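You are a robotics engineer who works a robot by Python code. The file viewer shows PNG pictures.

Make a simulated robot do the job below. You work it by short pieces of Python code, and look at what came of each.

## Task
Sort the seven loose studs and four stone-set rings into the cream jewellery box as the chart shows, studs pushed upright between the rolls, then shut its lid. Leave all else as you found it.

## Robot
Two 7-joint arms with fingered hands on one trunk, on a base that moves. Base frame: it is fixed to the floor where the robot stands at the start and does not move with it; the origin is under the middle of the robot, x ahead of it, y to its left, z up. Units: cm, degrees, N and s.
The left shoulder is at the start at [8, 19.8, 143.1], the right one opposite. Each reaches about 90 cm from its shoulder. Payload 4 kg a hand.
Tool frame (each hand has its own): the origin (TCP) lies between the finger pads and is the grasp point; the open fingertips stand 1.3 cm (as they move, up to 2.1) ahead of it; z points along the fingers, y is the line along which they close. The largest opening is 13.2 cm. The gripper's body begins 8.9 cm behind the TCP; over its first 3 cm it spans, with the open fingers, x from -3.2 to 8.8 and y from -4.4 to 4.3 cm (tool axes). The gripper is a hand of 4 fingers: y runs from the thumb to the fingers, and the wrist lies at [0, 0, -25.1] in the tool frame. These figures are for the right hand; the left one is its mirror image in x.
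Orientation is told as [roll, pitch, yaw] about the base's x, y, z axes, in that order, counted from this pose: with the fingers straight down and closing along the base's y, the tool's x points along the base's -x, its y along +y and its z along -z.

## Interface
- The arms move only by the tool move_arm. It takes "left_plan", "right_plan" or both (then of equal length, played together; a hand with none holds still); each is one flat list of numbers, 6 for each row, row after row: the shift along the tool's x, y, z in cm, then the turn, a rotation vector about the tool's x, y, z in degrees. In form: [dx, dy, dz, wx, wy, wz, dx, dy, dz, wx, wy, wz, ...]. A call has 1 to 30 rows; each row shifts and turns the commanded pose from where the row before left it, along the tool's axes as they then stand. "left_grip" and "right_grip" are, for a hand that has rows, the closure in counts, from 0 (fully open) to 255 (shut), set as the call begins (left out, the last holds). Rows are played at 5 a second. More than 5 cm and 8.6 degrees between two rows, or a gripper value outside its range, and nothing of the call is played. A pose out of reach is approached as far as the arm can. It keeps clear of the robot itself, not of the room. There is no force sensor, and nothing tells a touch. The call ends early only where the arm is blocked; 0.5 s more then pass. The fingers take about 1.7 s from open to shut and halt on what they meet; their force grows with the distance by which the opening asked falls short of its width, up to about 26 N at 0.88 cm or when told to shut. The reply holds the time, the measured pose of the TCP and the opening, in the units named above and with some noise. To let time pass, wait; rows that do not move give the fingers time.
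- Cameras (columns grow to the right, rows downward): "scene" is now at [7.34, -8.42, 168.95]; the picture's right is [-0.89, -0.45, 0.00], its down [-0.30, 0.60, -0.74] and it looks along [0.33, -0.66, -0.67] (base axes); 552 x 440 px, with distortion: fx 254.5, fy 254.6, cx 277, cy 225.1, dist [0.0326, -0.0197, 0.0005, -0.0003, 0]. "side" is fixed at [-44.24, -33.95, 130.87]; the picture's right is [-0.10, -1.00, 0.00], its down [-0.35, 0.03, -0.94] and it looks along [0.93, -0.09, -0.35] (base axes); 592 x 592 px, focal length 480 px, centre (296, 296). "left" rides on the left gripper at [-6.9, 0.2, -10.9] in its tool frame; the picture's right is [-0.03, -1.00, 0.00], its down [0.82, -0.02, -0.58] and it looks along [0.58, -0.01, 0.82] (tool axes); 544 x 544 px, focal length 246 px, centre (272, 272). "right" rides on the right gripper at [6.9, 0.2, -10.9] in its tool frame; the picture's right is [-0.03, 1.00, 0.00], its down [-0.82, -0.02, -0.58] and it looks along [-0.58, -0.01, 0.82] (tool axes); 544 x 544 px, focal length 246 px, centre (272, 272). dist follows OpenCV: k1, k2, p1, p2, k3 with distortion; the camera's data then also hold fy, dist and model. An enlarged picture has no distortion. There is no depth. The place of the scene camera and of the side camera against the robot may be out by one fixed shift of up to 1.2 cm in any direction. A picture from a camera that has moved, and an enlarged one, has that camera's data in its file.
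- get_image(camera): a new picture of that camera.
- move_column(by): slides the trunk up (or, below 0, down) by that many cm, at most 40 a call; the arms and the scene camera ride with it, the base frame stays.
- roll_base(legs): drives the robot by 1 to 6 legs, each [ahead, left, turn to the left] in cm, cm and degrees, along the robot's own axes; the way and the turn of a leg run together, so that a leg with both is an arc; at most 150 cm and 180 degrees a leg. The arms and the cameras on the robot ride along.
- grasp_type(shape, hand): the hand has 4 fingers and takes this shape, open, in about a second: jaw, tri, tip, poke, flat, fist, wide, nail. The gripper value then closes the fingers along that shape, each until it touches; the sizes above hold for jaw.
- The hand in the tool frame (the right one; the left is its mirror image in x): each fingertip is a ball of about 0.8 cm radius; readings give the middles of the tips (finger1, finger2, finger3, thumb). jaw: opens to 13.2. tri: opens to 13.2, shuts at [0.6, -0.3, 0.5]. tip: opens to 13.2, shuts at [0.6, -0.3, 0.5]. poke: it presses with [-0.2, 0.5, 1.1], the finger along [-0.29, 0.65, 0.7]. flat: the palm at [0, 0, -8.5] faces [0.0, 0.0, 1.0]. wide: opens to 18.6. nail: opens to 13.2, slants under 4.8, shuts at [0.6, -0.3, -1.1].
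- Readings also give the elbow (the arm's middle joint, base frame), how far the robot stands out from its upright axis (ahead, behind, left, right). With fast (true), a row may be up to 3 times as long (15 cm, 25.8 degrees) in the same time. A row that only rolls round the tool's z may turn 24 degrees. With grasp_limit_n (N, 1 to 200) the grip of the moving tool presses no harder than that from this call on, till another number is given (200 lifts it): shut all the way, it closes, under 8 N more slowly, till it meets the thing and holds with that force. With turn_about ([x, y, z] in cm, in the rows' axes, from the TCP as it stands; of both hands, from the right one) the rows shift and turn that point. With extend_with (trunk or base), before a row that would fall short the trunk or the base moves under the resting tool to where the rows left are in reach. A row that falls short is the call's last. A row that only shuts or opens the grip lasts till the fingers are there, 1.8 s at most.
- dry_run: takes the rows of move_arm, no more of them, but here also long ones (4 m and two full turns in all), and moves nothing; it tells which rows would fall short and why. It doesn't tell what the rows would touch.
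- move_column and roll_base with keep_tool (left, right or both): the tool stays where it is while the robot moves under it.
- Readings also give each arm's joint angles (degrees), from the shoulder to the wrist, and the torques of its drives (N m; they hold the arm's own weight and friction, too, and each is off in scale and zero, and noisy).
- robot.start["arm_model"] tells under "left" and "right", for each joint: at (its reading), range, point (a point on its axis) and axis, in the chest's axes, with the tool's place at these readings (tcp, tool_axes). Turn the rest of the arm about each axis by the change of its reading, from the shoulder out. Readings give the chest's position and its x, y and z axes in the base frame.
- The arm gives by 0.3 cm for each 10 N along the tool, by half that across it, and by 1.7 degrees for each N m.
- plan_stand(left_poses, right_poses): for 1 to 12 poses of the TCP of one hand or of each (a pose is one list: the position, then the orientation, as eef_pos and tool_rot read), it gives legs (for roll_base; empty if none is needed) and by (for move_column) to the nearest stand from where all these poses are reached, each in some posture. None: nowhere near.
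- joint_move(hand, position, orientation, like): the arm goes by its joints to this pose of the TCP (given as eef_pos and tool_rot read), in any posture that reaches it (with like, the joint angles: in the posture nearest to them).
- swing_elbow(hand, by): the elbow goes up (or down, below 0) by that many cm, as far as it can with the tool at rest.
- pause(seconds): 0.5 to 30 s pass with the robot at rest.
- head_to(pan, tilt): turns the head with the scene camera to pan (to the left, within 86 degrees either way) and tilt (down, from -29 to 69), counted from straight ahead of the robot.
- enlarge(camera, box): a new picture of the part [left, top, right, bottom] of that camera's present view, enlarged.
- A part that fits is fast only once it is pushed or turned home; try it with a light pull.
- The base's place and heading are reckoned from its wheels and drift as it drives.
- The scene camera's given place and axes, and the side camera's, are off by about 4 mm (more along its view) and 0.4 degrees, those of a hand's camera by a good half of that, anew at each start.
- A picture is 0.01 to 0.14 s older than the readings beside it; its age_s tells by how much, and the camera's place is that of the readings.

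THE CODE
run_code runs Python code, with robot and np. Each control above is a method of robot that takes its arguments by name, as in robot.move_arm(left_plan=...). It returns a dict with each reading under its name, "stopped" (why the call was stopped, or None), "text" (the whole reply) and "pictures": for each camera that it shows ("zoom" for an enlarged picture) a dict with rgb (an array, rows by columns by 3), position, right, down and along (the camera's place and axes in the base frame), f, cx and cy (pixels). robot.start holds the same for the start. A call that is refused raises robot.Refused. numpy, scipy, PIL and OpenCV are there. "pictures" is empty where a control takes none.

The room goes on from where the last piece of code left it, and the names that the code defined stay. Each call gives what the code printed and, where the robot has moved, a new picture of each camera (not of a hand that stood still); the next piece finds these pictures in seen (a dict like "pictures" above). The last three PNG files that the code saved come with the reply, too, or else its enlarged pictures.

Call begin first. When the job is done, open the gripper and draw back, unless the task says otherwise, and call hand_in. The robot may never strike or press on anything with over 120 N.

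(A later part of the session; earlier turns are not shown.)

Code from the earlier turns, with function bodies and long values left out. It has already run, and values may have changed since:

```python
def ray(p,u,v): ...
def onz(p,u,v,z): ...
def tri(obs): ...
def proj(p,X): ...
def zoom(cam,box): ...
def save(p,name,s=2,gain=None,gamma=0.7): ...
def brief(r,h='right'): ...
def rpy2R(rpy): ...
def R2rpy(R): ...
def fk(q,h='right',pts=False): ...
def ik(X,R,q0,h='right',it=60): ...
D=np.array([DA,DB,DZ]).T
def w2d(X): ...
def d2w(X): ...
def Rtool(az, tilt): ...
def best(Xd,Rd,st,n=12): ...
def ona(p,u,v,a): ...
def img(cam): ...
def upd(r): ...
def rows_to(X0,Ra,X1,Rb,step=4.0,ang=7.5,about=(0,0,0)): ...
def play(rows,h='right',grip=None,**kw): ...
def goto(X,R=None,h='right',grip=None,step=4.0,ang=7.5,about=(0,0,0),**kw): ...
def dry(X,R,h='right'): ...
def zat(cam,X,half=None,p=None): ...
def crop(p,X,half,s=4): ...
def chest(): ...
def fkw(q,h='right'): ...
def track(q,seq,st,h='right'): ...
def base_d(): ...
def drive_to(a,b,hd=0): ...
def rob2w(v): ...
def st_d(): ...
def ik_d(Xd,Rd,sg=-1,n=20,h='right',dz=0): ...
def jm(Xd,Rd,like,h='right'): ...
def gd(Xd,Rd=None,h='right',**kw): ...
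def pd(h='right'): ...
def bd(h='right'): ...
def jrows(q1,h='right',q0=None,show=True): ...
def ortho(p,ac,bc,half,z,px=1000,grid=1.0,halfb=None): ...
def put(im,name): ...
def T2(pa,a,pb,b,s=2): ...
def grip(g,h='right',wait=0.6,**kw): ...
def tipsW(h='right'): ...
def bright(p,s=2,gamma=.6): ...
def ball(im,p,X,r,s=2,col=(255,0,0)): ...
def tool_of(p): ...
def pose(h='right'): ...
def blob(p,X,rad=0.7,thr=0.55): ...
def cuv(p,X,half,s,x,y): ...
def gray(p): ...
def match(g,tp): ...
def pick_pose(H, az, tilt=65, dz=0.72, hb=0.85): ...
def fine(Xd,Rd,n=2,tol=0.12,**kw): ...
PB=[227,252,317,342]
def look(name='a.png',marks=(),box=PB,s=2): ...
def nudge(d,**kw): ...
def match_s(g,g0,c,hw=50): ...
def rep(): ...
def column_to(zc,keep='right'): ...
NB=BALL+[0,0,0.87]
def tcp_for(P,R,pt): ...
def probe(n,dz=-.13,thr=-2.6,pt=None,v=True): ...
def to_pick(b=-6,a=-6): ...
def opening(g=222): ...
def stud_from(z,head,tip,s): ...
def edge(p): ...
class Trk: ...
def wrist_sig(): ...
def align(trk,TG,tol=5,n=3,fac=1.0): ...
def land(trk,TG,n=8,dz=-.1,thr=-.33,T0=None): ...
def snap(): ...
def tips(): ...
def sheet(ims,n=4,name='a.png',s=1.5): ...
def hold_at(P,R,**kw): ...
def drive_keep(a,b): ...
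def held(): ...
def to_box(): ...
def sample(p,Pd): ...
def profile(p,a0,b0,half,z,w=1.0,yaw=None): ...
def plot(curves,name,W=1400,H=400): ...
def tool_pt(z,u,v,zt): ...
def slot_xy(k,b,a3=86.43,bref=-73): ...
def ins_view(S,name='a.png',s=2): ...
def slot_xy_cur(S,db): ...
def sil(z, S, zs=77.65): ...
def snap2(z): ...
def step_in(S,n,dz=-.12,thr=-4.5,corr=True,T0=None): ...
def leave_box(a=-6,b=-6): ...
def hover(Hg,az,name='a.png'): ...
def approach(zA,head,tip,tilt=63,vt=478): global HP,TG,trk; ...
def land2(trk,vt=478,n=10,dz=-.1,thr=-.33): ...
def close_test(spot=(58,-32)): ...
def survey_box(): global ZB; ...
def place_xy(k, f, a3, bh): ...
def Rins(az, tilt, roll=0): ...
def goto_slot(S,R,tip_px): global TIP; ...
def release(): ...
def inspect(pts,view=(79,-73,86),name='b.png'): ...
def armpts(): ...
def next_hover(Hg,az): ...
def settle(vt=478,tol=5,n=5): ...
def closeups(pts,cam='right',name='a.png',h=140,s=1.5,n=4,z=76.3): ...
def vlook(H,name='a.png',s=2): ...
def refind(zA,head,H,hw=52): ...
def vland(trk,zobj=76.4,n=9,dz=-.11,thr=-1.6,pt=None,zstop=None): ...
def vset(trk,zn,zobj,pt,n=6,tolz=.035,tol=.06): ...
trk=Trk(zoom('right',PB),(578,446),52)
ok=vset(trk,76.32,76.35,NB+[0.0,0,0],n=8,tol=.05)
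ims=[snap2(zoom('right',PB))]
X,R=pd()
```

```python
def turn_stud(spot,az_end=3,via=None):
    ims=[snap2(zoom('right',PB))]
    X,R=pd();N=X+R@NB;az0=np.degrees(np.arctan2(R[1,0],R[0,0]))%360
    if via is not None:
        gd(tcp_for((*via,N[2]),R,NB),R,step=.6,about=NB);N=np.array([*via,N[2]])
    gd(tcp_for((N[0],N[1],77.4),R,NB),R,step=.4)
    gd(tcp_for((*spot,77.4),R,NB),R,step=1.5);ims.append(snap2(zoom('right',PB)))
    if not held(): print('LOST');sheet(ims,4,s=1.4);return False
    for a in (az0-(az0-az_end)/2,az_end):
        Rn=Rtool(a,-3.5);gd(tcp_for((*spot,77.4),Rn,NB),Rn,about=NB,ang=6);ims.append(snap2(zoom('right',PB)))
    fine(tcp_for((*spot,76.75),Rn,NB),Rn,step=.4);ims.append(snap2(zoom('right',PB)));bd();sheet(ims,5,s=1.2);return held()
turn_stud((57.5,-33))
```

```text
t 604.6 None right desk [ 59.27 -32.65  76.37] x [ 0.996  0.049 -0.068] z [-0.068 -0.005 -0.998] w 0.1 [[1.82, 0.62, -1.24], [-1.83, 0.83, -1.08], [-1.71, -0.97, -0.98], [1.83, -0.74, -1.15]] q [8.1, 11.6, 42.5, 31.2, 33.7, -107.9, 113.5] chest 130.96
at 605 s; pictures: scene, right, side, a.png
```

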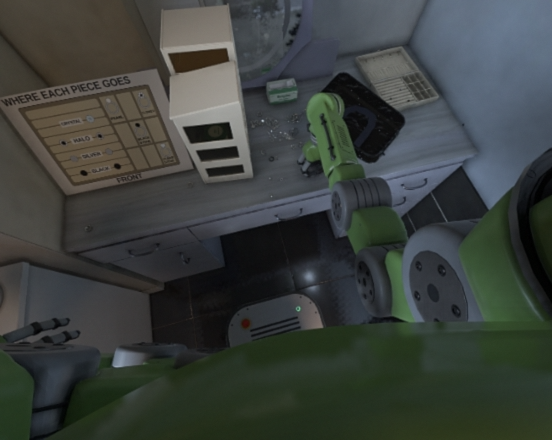

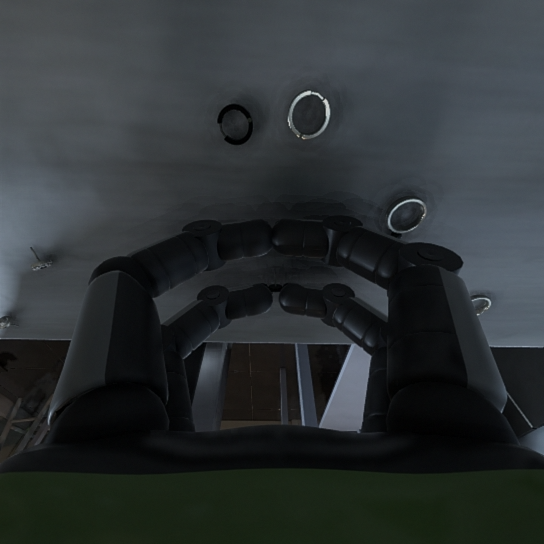

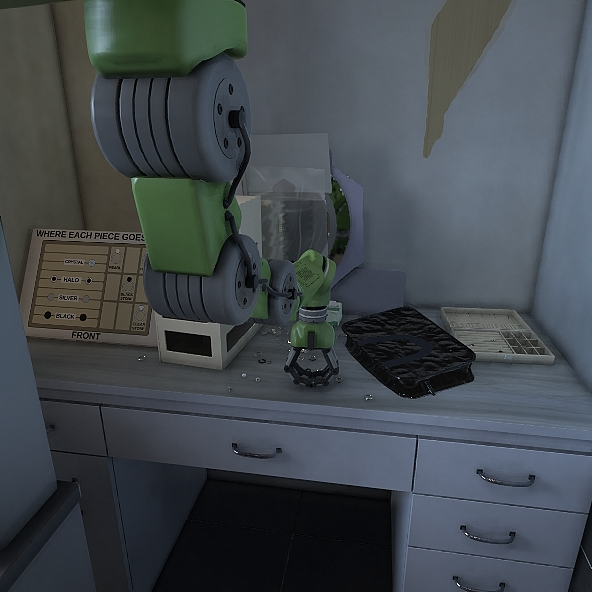

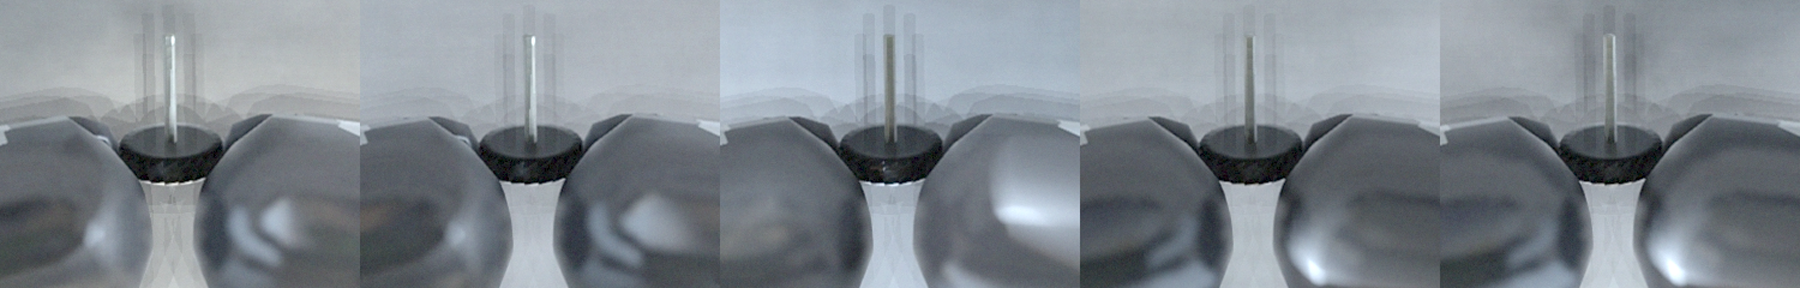

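```python
def set_down(zn=76.40):
    ims=[];Ts=[wrist_sig()]
    for i in range(8):
        X,R=pd();N=X+R@NB
        if N[2]<zn+.03:break
        nudge((0,0,-min(.1,N[2]-zn+.02)));d=wrist_sig()-np.median(Ts,axis=0);Ts.append(wrist_sig());X,R=pd();print((X+R@NB).round(2),d.round(2))
        if d[:3].sum()<-1.6:break
    ims.append(snap2(zoom('right',PB)));grip(240,wait=.6);ims.append(snap2(zoom('right',PB)));grip(222,wait=.6);ims.append(snap2(zoom('right',PB)))
    X,R=pd();gd(X+[0,0,1],R,step=.4);ims.append(snap2(zoom('right',PB)));gd(X+[0,0,5],R,step=1.5);sheet(ims,4,s=1.4)
set_down()
```

```text
[ 57.65 -32.79  76.68] [-0.28  0.03 -0.03  0.19 -0.19]
[ 57.51 -32.84  76.4 ] [ 0.8   0.04  0.13 -0.11  0.1 ]
at 610 s; pictures: scene, right, side, a.png
```

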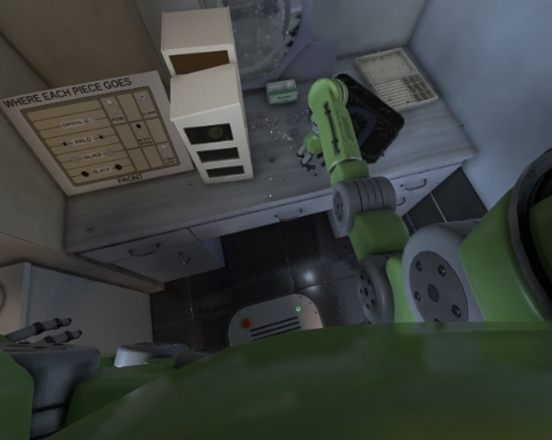

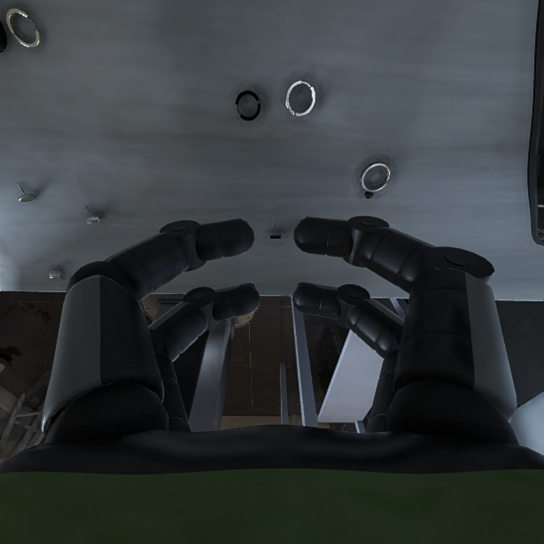

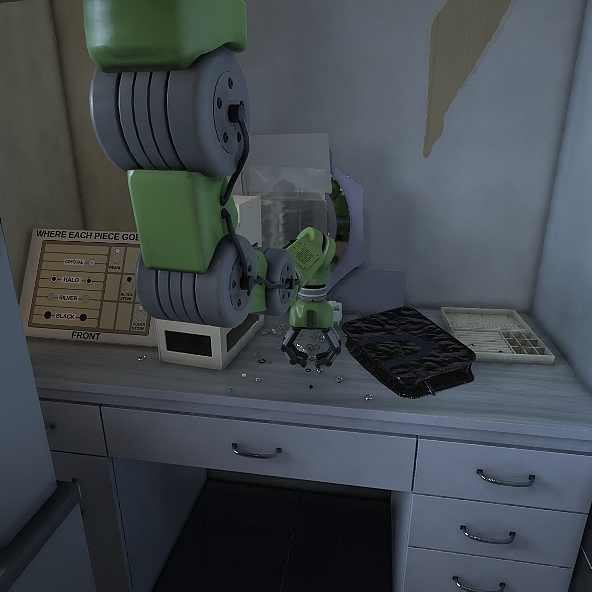

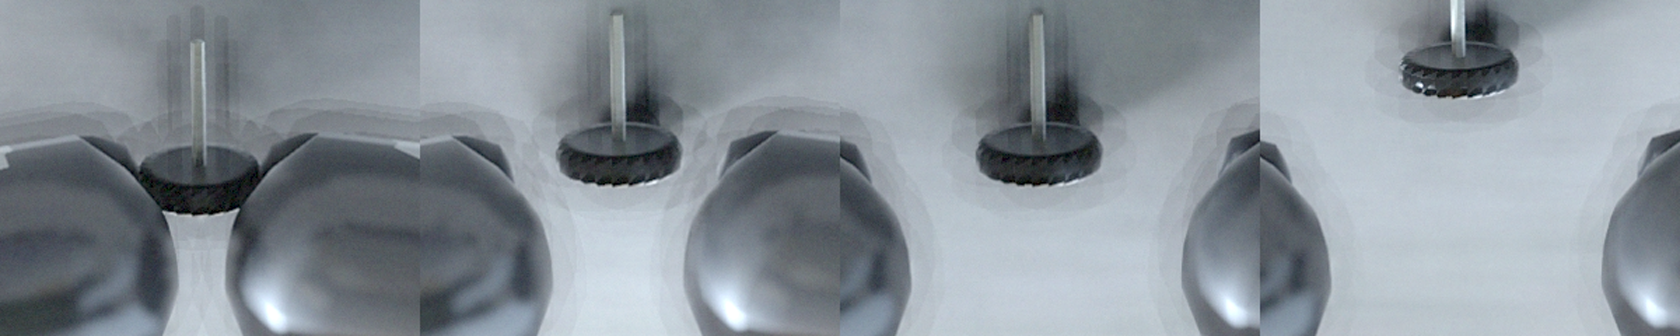

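```python
gd((56,-28,84),Rtool(90,0));gd((53,-24,83),Rtool(180,-3));Rv=Rtool(180,-3)
gd((51.5,-15.6,80.5),Rv,step=2);bd()
z=zoom('right',[227,205,317,295]);put(bright(z,2),'a.png')
```

```text
t 617.5 None right desk [ 51.59 -15.74  80.54] x [-0.999 -0.    -0.052] z [ 0.052  0.    -0.999] w 1.58 [[1.81, 1.6, -1.1], [-1.74, 1.7, -1.01], [-1.83, -1.64, -0.98], [1.79, -1.55, -1.11]] q [-14.6, -14.4, 50.2, 64.2, 40.0, -119.7, -34.8] chest 131.75
at 618 s; pictures: scene, right, side, a.png
```

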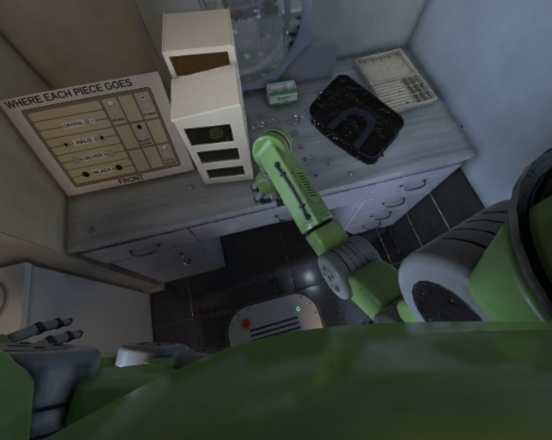

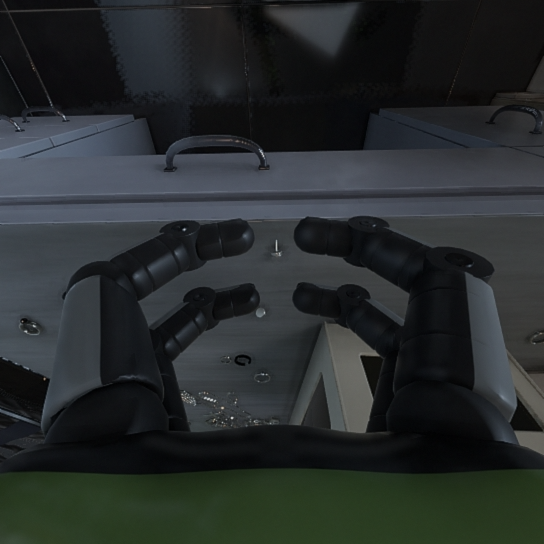

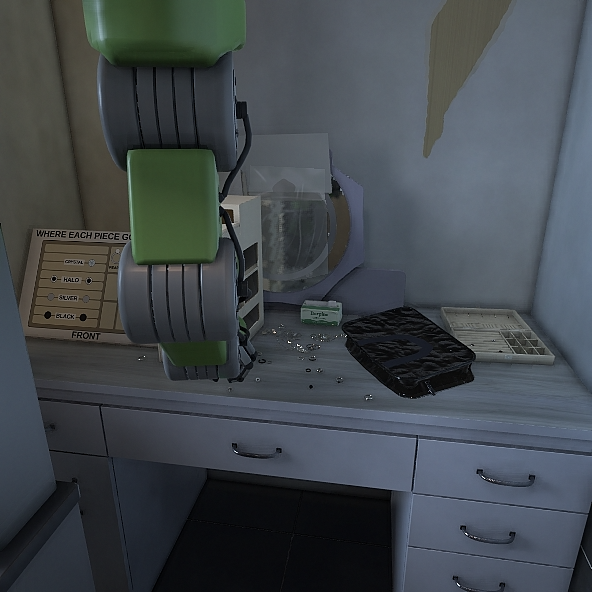

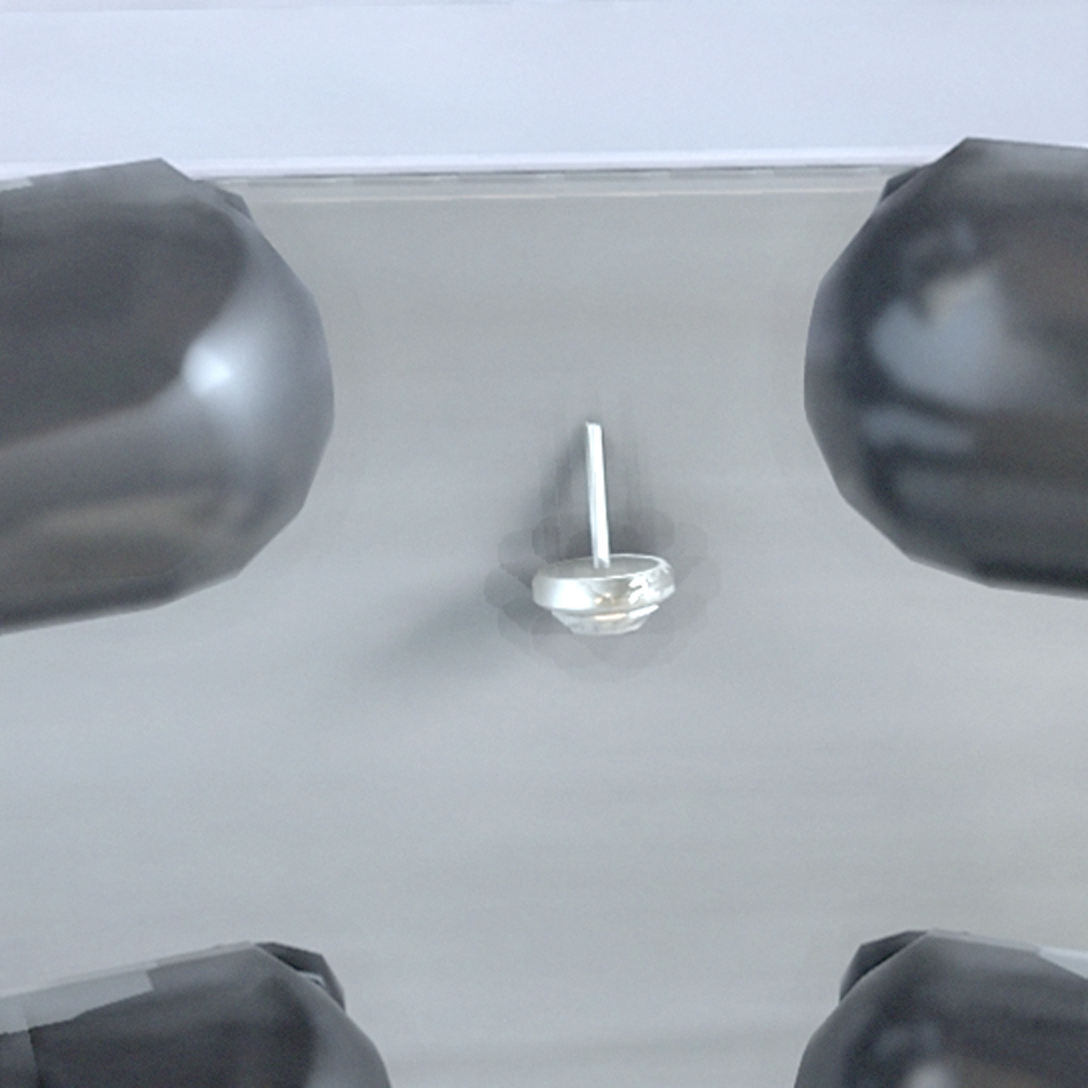

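```python
H,az=stud_from(z,(604,584),(593,425),2);zA=z
Rv=Rtool(az,-0.5)
fine(tcp_for((H[0],H[1],77.3),Rv,NB),Rv,step=1.5)
fine(tcp_for((H[0],H[1],76.5),Rv,NB),Rv,step=.5)
trk=refind(zA,(604,584),H)
vland(trk,zobj=76.35,pt=NB,dz=-.09,zstop=75.85);z=vlook(H)
```

```text
head [ 53.98 -15.43  76.4 ] az -177.0 len 0.95
found [607. 385.] 0.87 expected 622 384
nail z 76.47 76.44 e [0.03 0.12] [611. 424.] 1.008 0.98 [-0.98  0.13  0.77 -0.09  0.18] -0.1
nail z 76.41 76.39 e [0.03 0.04] [595. 431.] 1.008 0.97 [ 0.33 -0.12 -0.22 -0.12  0.08] -0.0
nail z 76.22 76.2 e [-0.08  0.08] [605. 439.] 1.016 0.98 [ 0.16  0.02 -0.03 -0.01 -0.13] 0.1
nail z 76.26 76.23 e [ 0.09 -0.09] [565. 462.] 1.024 0.97 [ 0.06 -0.06 -0.09  0.01 -0.09] -0.1
nail z 76.02 75.99 e [-0.08  0.06] [599. 466.] 1.032 0.97 [-0.76  0.35  0.41  0.04  0.09] 0.0
nail z 76.04 76.0 e [-0.08  0.05] [599. 465.] 1.036 0.97 [-0.41  0.32  0.24 -0.03 -0.02] 0.2
nail z 76.06 76.03 e [0.15 0.07] [600. 501.] 1.036 0.93 [-0.42  0.28  0.19  0.02  0.  ] 0.0
nail z 75.87 75.84 e [0.01 0.03] [593. 504.] 1.048 0.95 [-0.69 -0.07  0.32  0.01  0.08] -0.4
nail z 75.99 75.96 e [ 0.05 -0.  ] [586. 493.] 1.044 0.96 [-0.58 -0.15  0.    0.    0.14] -0.7
ball [ 54.09 -15.47  76.86]
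at 624 s; pictures: scene, right, side, a.png
```

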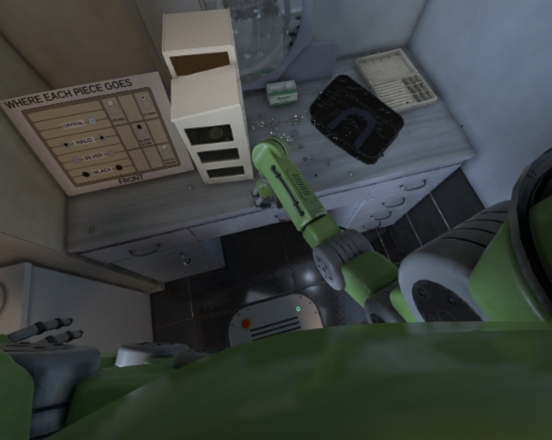

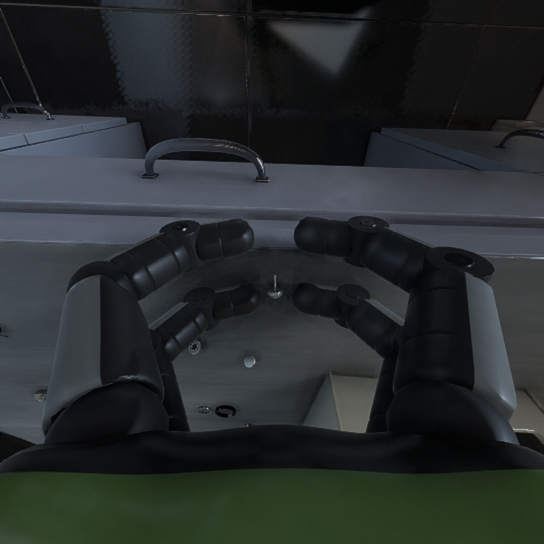

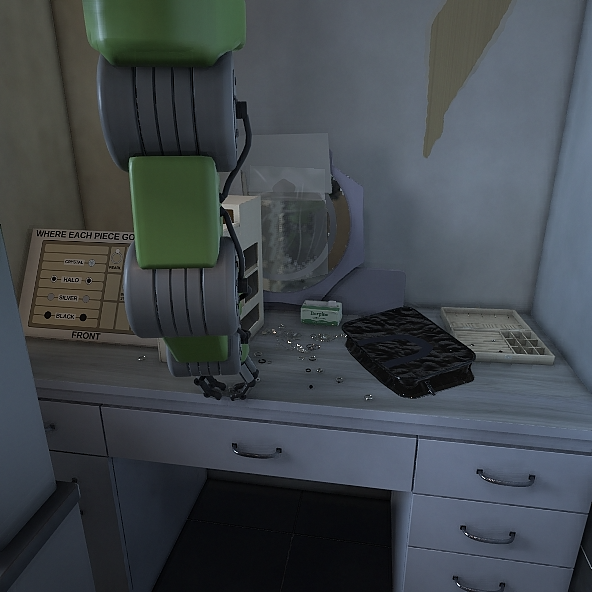

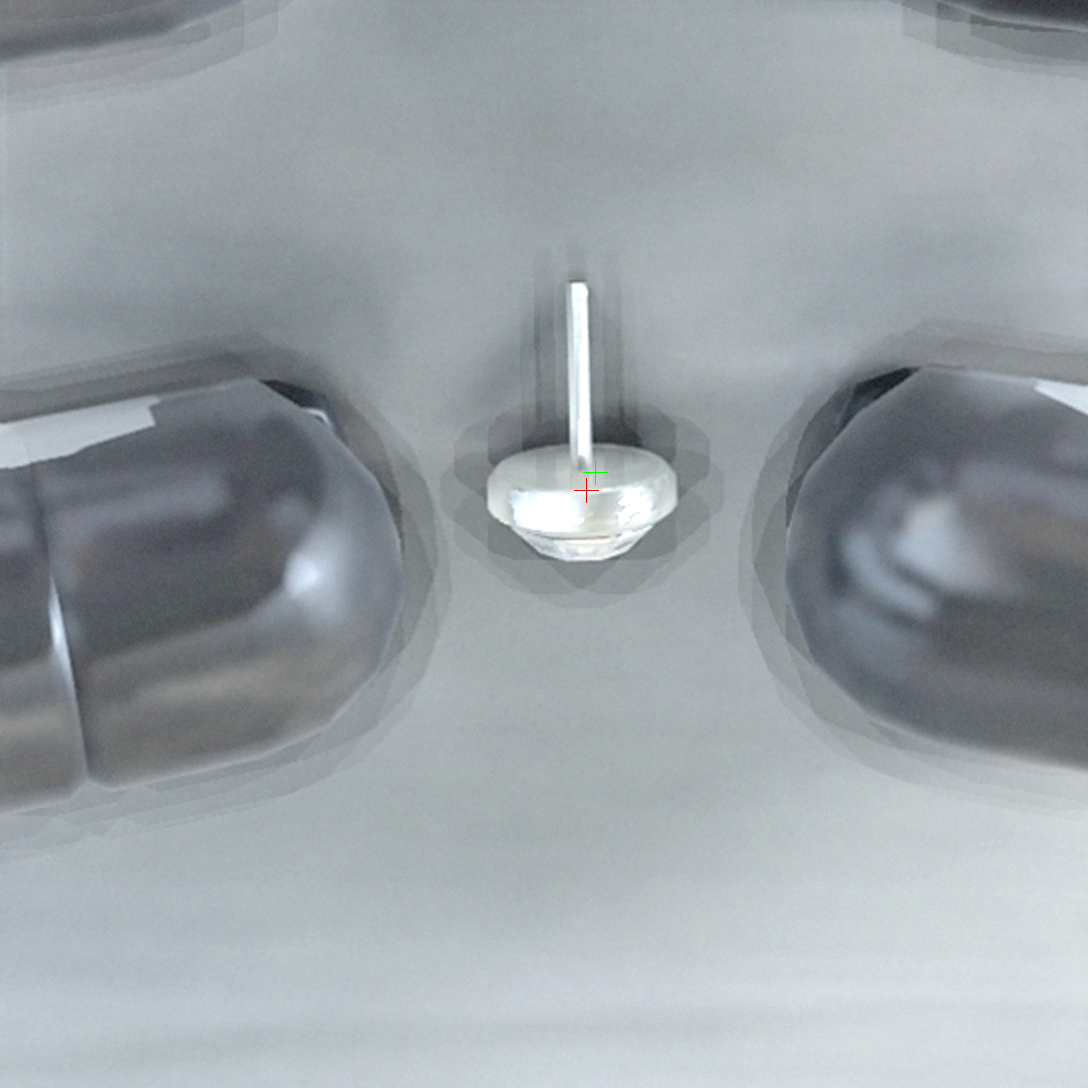

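```python
trk=Trk(zoom('right',PB),(583,491),52)
ok=vset(trk,76.33,76.35,NB,n=9,tol=.05)
ims=[snap2(zoom('right',PB))];print(ok)
if ok:
    for g in (243,250):
        grip(g,grasp_limit_n=4,wait=.6);ims.append(snap2(zoom('right',PB)));print(g,tips())
sheet(ims,3,s=1.8)
```

```text
nail z 75.99 e [ 0.04 -0.01] [583. 491.] 1.0 0.99
nail z 75.99 e [-0.03  0.04] [594. 479.] 1.0 0.99
nail z 76.11 e [-0.07 -0.12] [560. 455.] 0.988 0.98
nail z 76.31 e [ 0.02 -0.  ] [585. 443.] 0.968 0.98
True
243 [[1.83, 1.11, -1.12], [-1.77, 1.1, -1.19], [-1.84, -1.13, -1.04], [1.83, -1.09, -1.16]]
250 [[1.77, 0.9, -1.09], [-1.73, 1.0, -1.07], [-1.8, -0.96, -1.07], [1.8, -0.83, -1.1]]
at 629 s; pictures: scene, right, side, a.png
```

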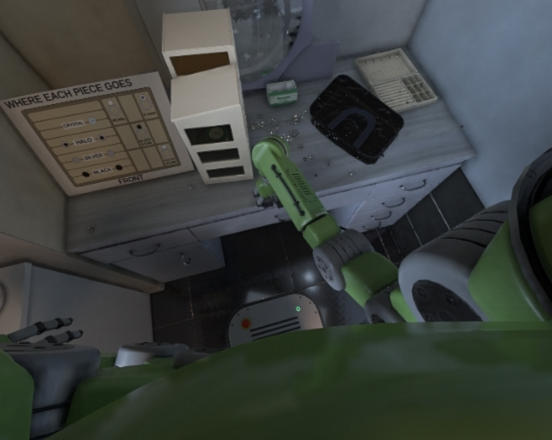

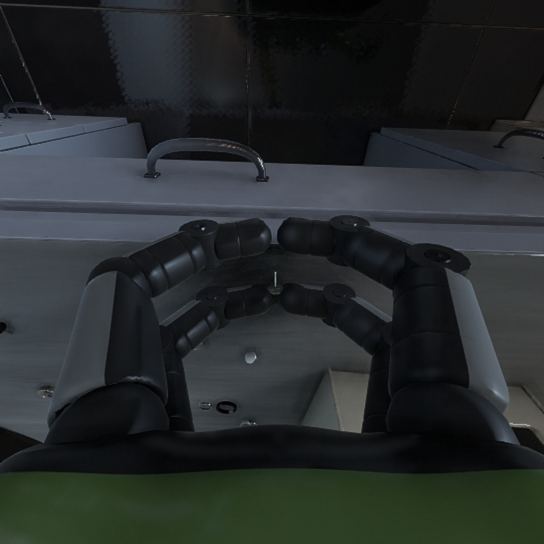

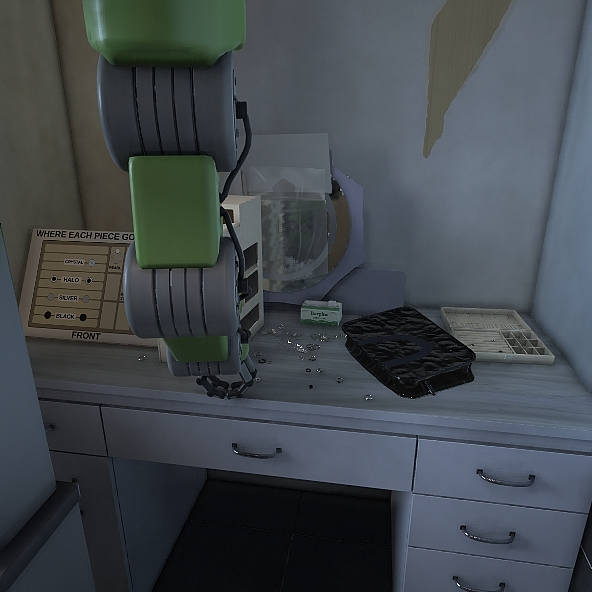

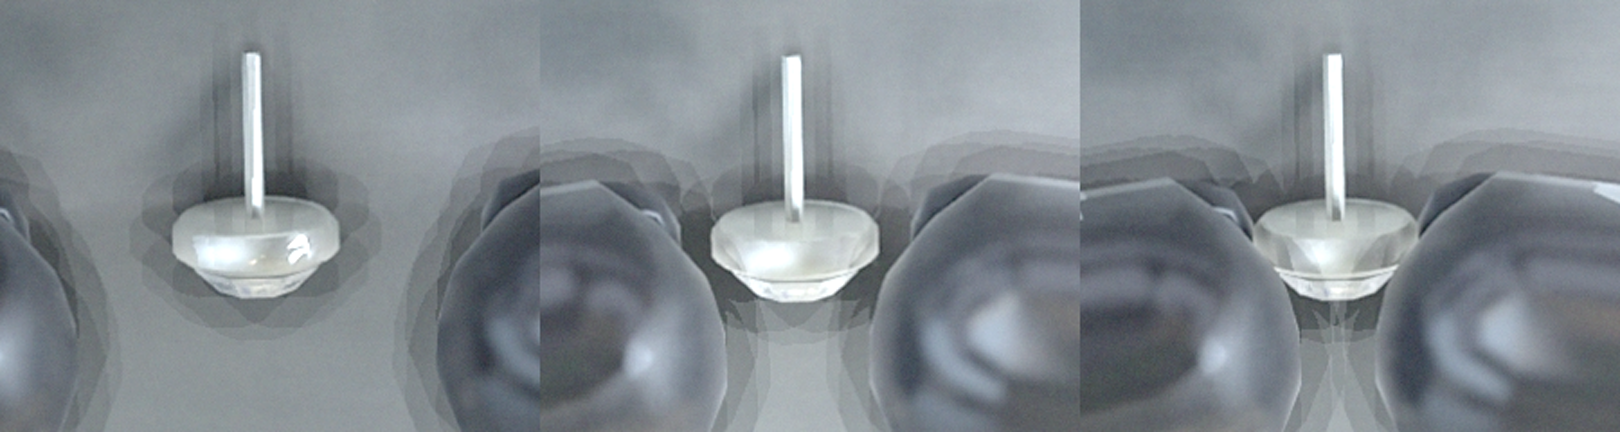

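```python
ims=[snap2(zoom('right',PB))]
nudge((0.03,0,.15));ims.append(snap2(zoom('right',PB)));print(tips())
nudge((0.03,0,.15));ims.append(snap2(zoom('right',PB)));print(tips());X,R=pd();print(X+R@NB)
sheet(ims,3,s=1.8)
```

```text
[[1.77, 0.9, -1.09], [-1.73, 1.0, -1.07], [-1.8, -0.96, -1.07], [1.8, -0.83, -1.1]]
[[1.77, 0.9, -1.09], [-1.73, 1.0, -1.07], [-1.8, -0.96, -1.07], [1.8, -0.83, -1.1]]
[ 53.87562682 -15.44444904  76.6080648 ]
at 630 s; pictures: scene, right, side, a.png
```

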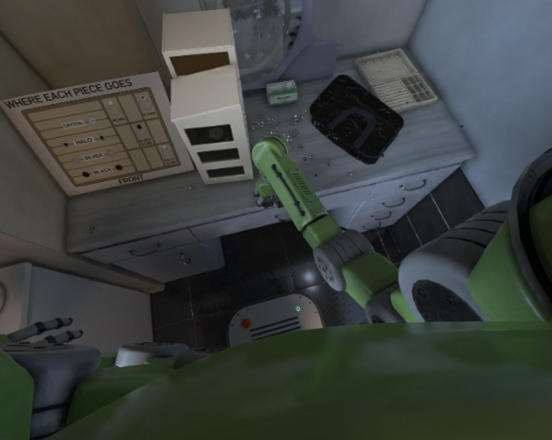

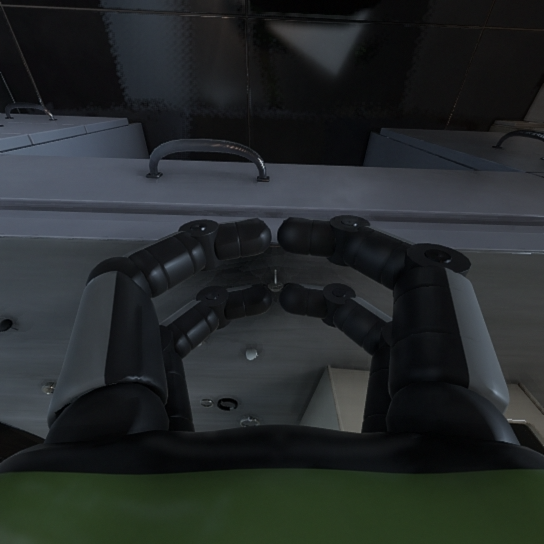

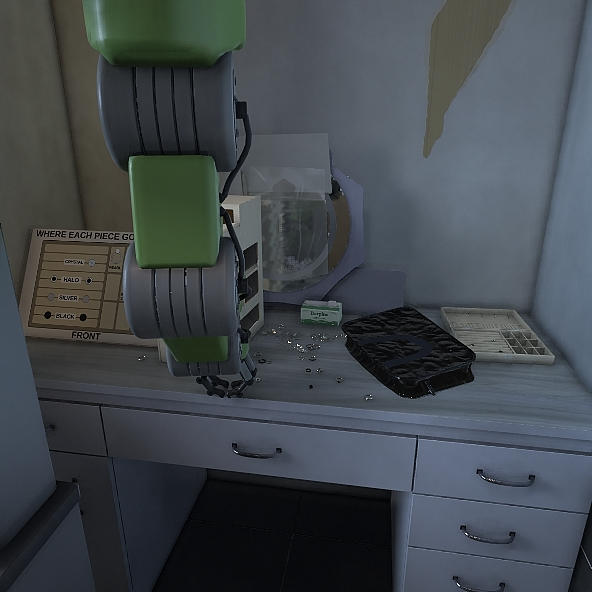

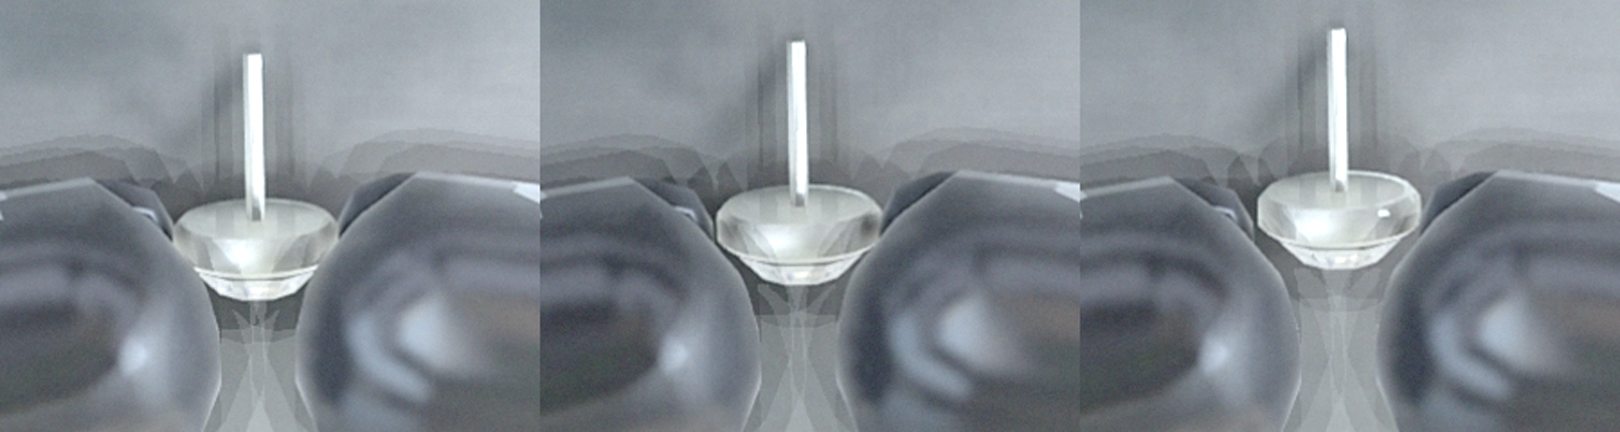

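```python
grip(228,grasp_limit_n=200,wait=.6)
ok=vset(trk,76.34,76.35,NB,n=9,tol=.045,tolz=.03)
ims=[snap2(zoom('right',PB))];print(ok)
if ok:
    for g in (244,251):
        grip(g,grasp_limit_n=4,wait=.6);ims.append(snap2(zoom('right',PB)));print(g,tips())
sheet(ims,3,s=1.8)
```

```text
nail z 76.6 e [ 0.08 -0.  ] [584. 414.] 0.952 0.97
nail z 76.54 e [-0.    0.05] [596. 408.] 0.96 0.97
nail z 76.22 e [-0.04 -0.  ] [586. 446.] 0.972 0.98
nail z 76.33 e [-0.01 -0.06] [573. 436.] 0.972 0.98
nail z 76.36 e [-0.09 -0.01] [583. 418.] 0.968 0.97
nail z 76.4 e [-0.06  0.01] [588. 419.] 0.972 0.97
nail z 76.29 e [0.1  0.04] [593. 459.] 0.972 0.94
nail z 76.3 e [0.07 0.02] [590. 452.] 0.972 0.97
nail z 76.55 e [ 0.02 -0.01] [582. 412.] 0.96 0.97
False
at 635 s; pictures: scene, right, side, a.png
```

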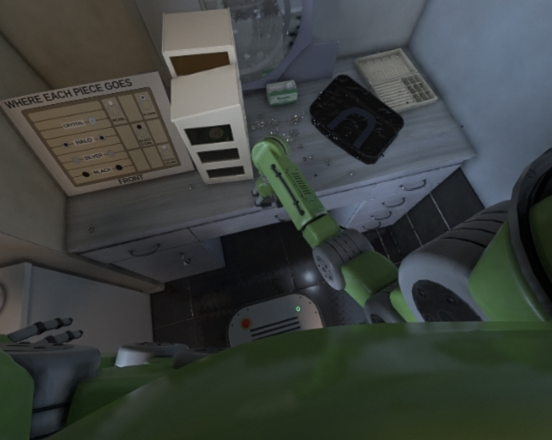

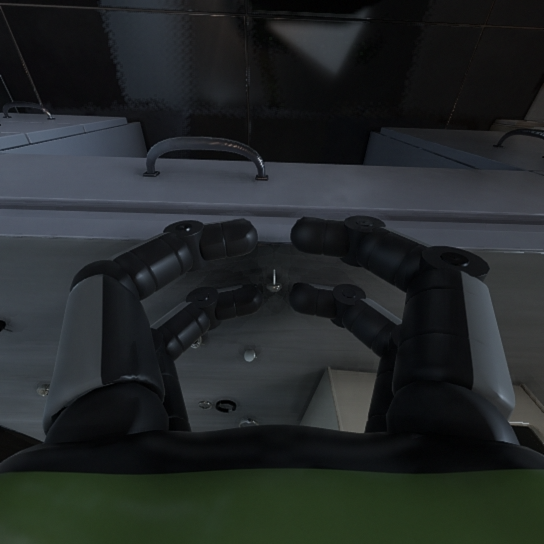

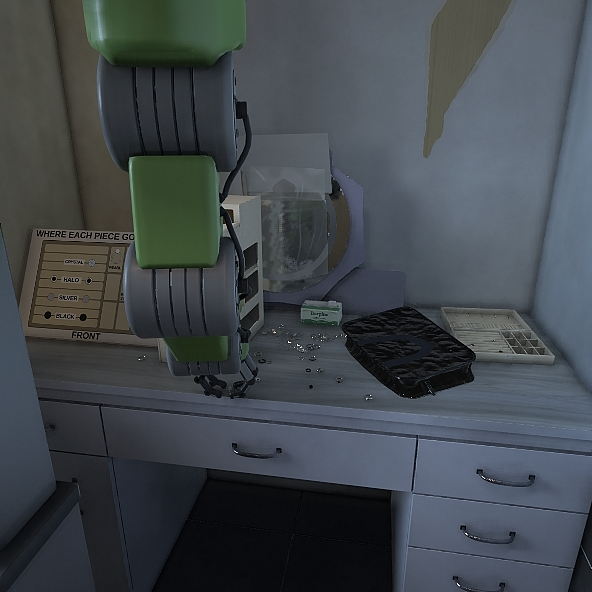

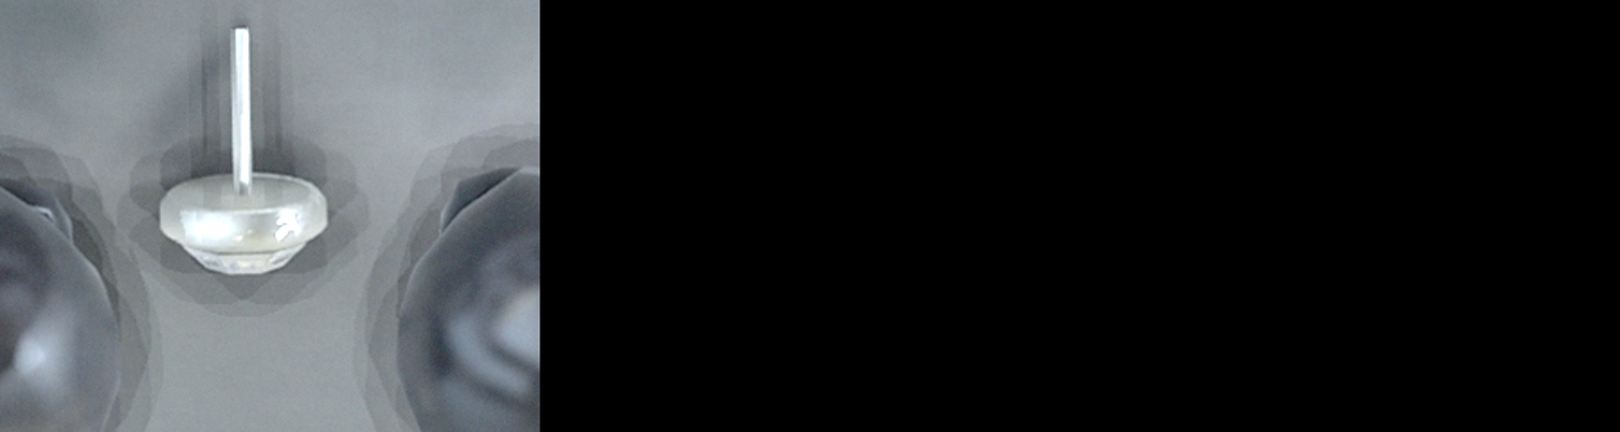

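```python
def vset2(trk,zn,zobj,pt,n=25,tolz=.04,tolx=.04,toly=.08,sr=None):
    for i in range(n):
        z=zoom('right',PB);uv,s,sc=trk(z);X,R=tool_of(z);Hh=w2d(onz(z,uv[0]/2,uv[1]/2,zobj));B=w2d(X+R@pt);N=w2d(X+R@NB);e=Hh[:2]-B[:2];et=(D.T@R).T@np.r_[e,0]
        print('nail z',N[2].round(2),'e tool',et[:2].round(2),uv.round(0),round(s,4),round(sc,2))
        if abs(N[2]-zn)<tolz and abs(et[0])<tolx and abs(et[1])<toly and (sr is None or sr[0]<=s<=sr[1]):return True
        nudge((*np.clip(e*.7,-.12,.12),np.clip((zn-N[2])*.7,-.15,.15)))
    return False
ok=vset2(trk,76.35,76.35,NB,sr=(.96,.973))
ims=[snap2(zoom('right',PB))];print(ok)
if ok:
    for g in (244,251):
        grip(g,grasp_limit_n=4,wait=.6);ims.append(snap2(zoom('right',PB)));print(g,tips())
sheet(ims,3,s=1.8)
```

```text
nail z 76.3 e tool [ 0.14 -0.06] [571. 417.] 0.976 0.97
nail z 76.39 e tool [-0.12  0.03] [593. 449.] 0.968 0.96
nail z 76.27 e tool [0.06 0.01] [587. 436.] 0.972 0.98
nail z 76.32 e tool [ 0.01 -0.03] [578. 437.] 0.972 0.97
True
244 [[1.85, 1.18, -1.09], [-1.73, 1.07, -1.13], [-1.76, -1.06, -1.12], [1.79, -1.01, -1.15]]
251 [[1.74, 0.67, -1.28], [-1.77, 0.89, -1.03], [-1.79, -0.86, -1.05], [1.85, -0.7, -1.18]]
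at 640 s; pictures: scene, right, side, a.png
```

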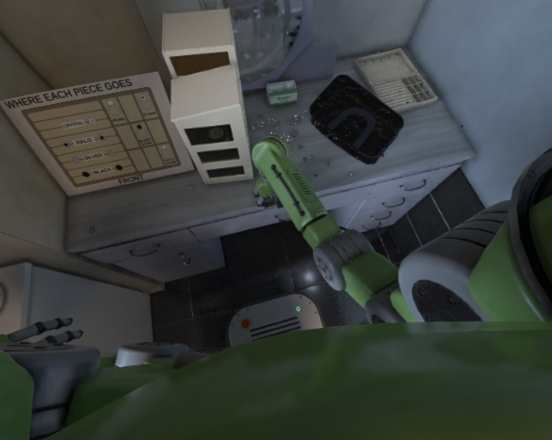

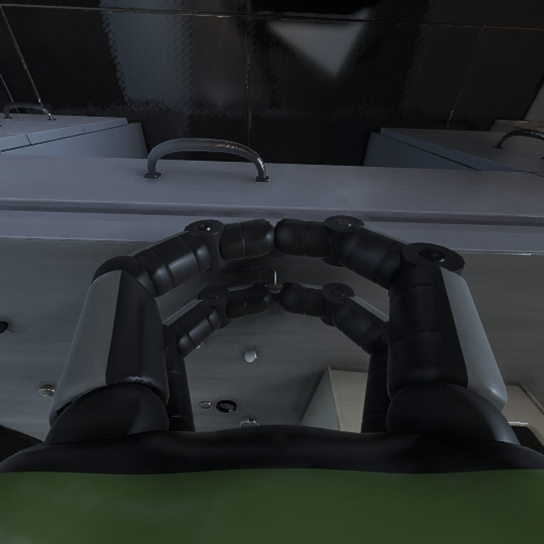

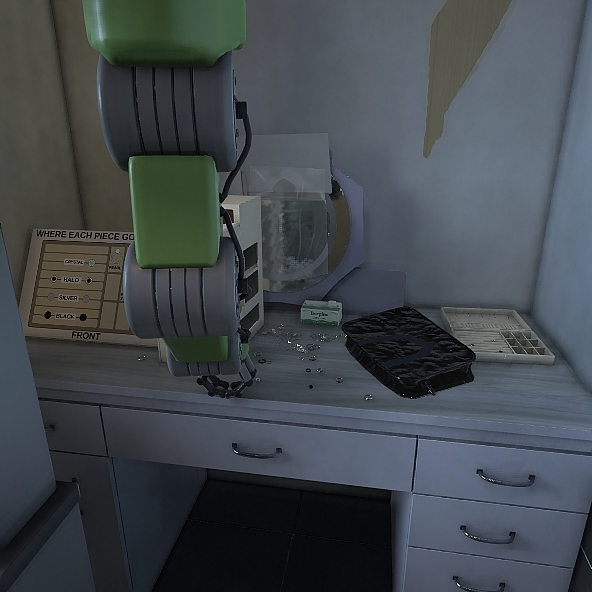

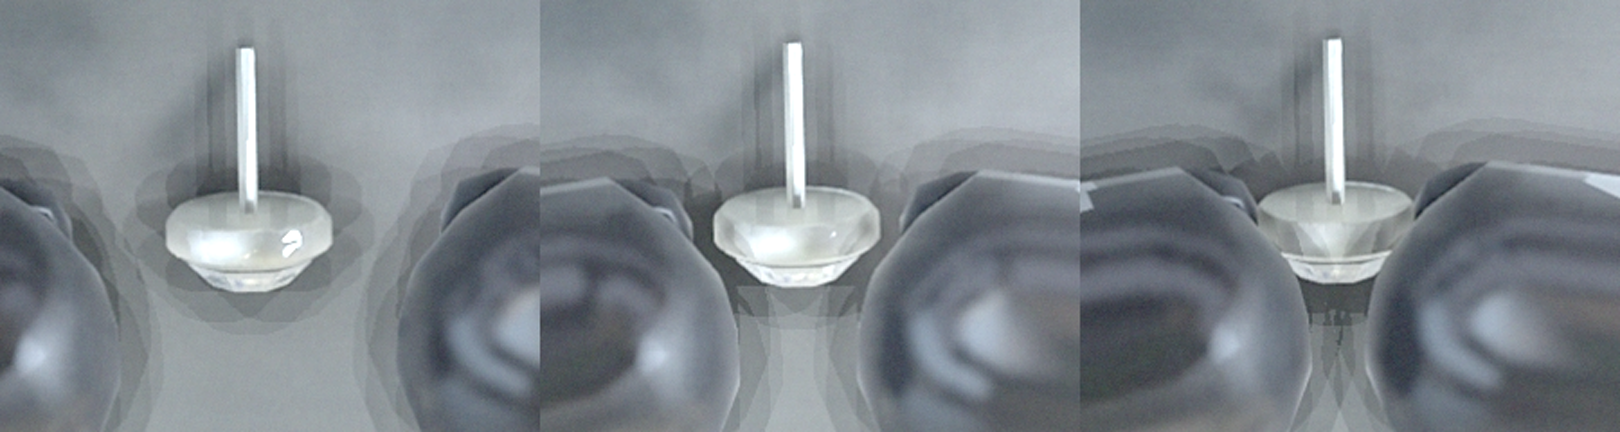

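```python
ims=[snap2(zoom('right',PB))]
nudge((0.05,0,.3));ims.append(snap2(zoom('right',PB)));print(tips())
X,R=pd();gd(X+[2.3,0,.05],R,step=.5);ims.append(snap2(zoom('right',PB)));print(tips());X,R=pd();print(X+R@NB)
sheet(ims,3,s=1.8)
```

```text
[[1.74, 0.67, -1.28], [-1.77, 0.89, -1.03], [-1.79, -0.86, -1.05], [1.85, -0.7, -1.18]]
[[1.74, 0.67, -1.28], [-1.77, 0.89, -1.03], [-1.79, -0.86, -1.05], [1.85, -0.7, -1.18]]
[ 56.30580909 -15.42594456  76.74025864]
at 642 s; pictures: scene, right, side, a.png
```

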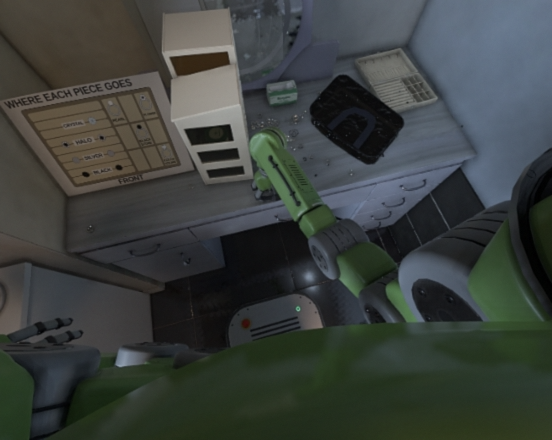

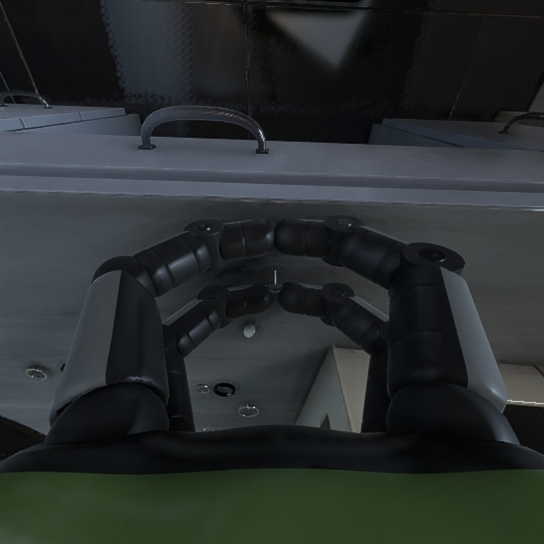

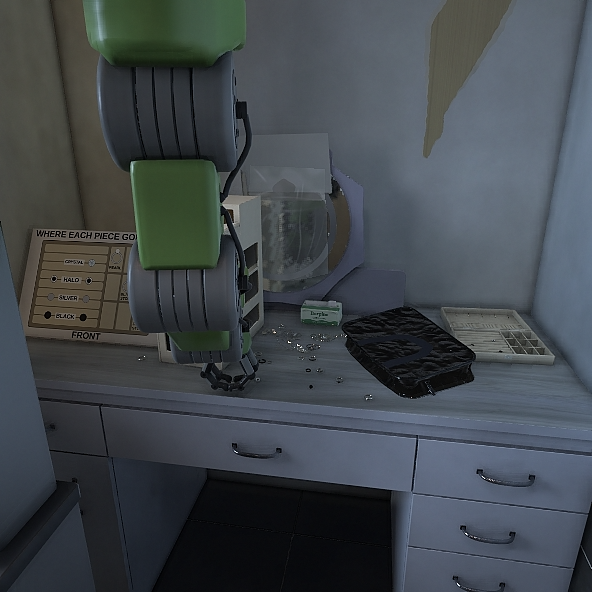

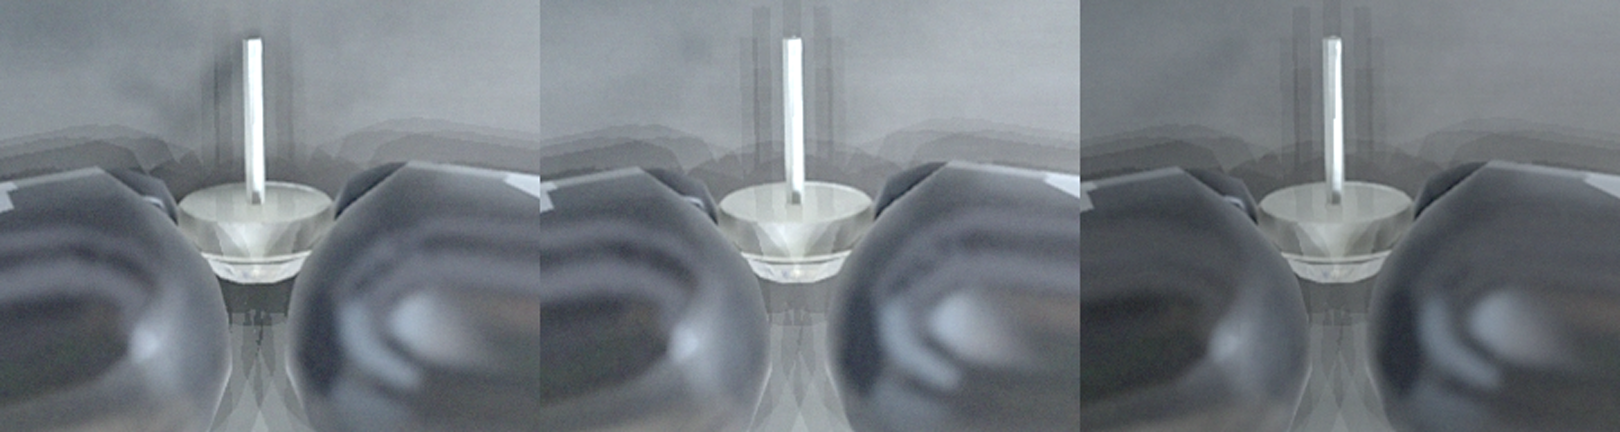

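```python
if turn_stud((57,-26.6)):
    set_down(76.38)
```

```text
t 653.1 None right desk [ 58.7  -26.29  76.36] x [ 0.997  0.049 -0.058] z [-0.057 -0.004 -0.998] w 0.0 [[1.74, 0.67, -1.28], [-1.77, 0.89, -1.03], [-1.79, -0.86, -1.05], [1.85, -0.7, -1.18]] q [0.6, 6.8, 51.2, 24.9, 32.4, -104.0, 119.0] chest 131.41
[ 57.02 -26.55  76.66] [ 0.28 -0.48 -0.16 -0.03  0.13]
[ 57.01 -26.55  76.48] [ 0.39 -0.63 -0.53 -0.08  0.1 ]
[ 57.15 -26.51  76.46] [ 0.41 -0.22 -0.52 -0.11  0.03]
[ 57.15 -26.5   76.45] [ 0.12 -0.1   0.15  0.03 -0.08]
[ 57.06 -26.51  76.35] [-0.29 -1.1  -0.3   0.15  0.03]
at 661 s; pictures: scene, right, side, a.png
```

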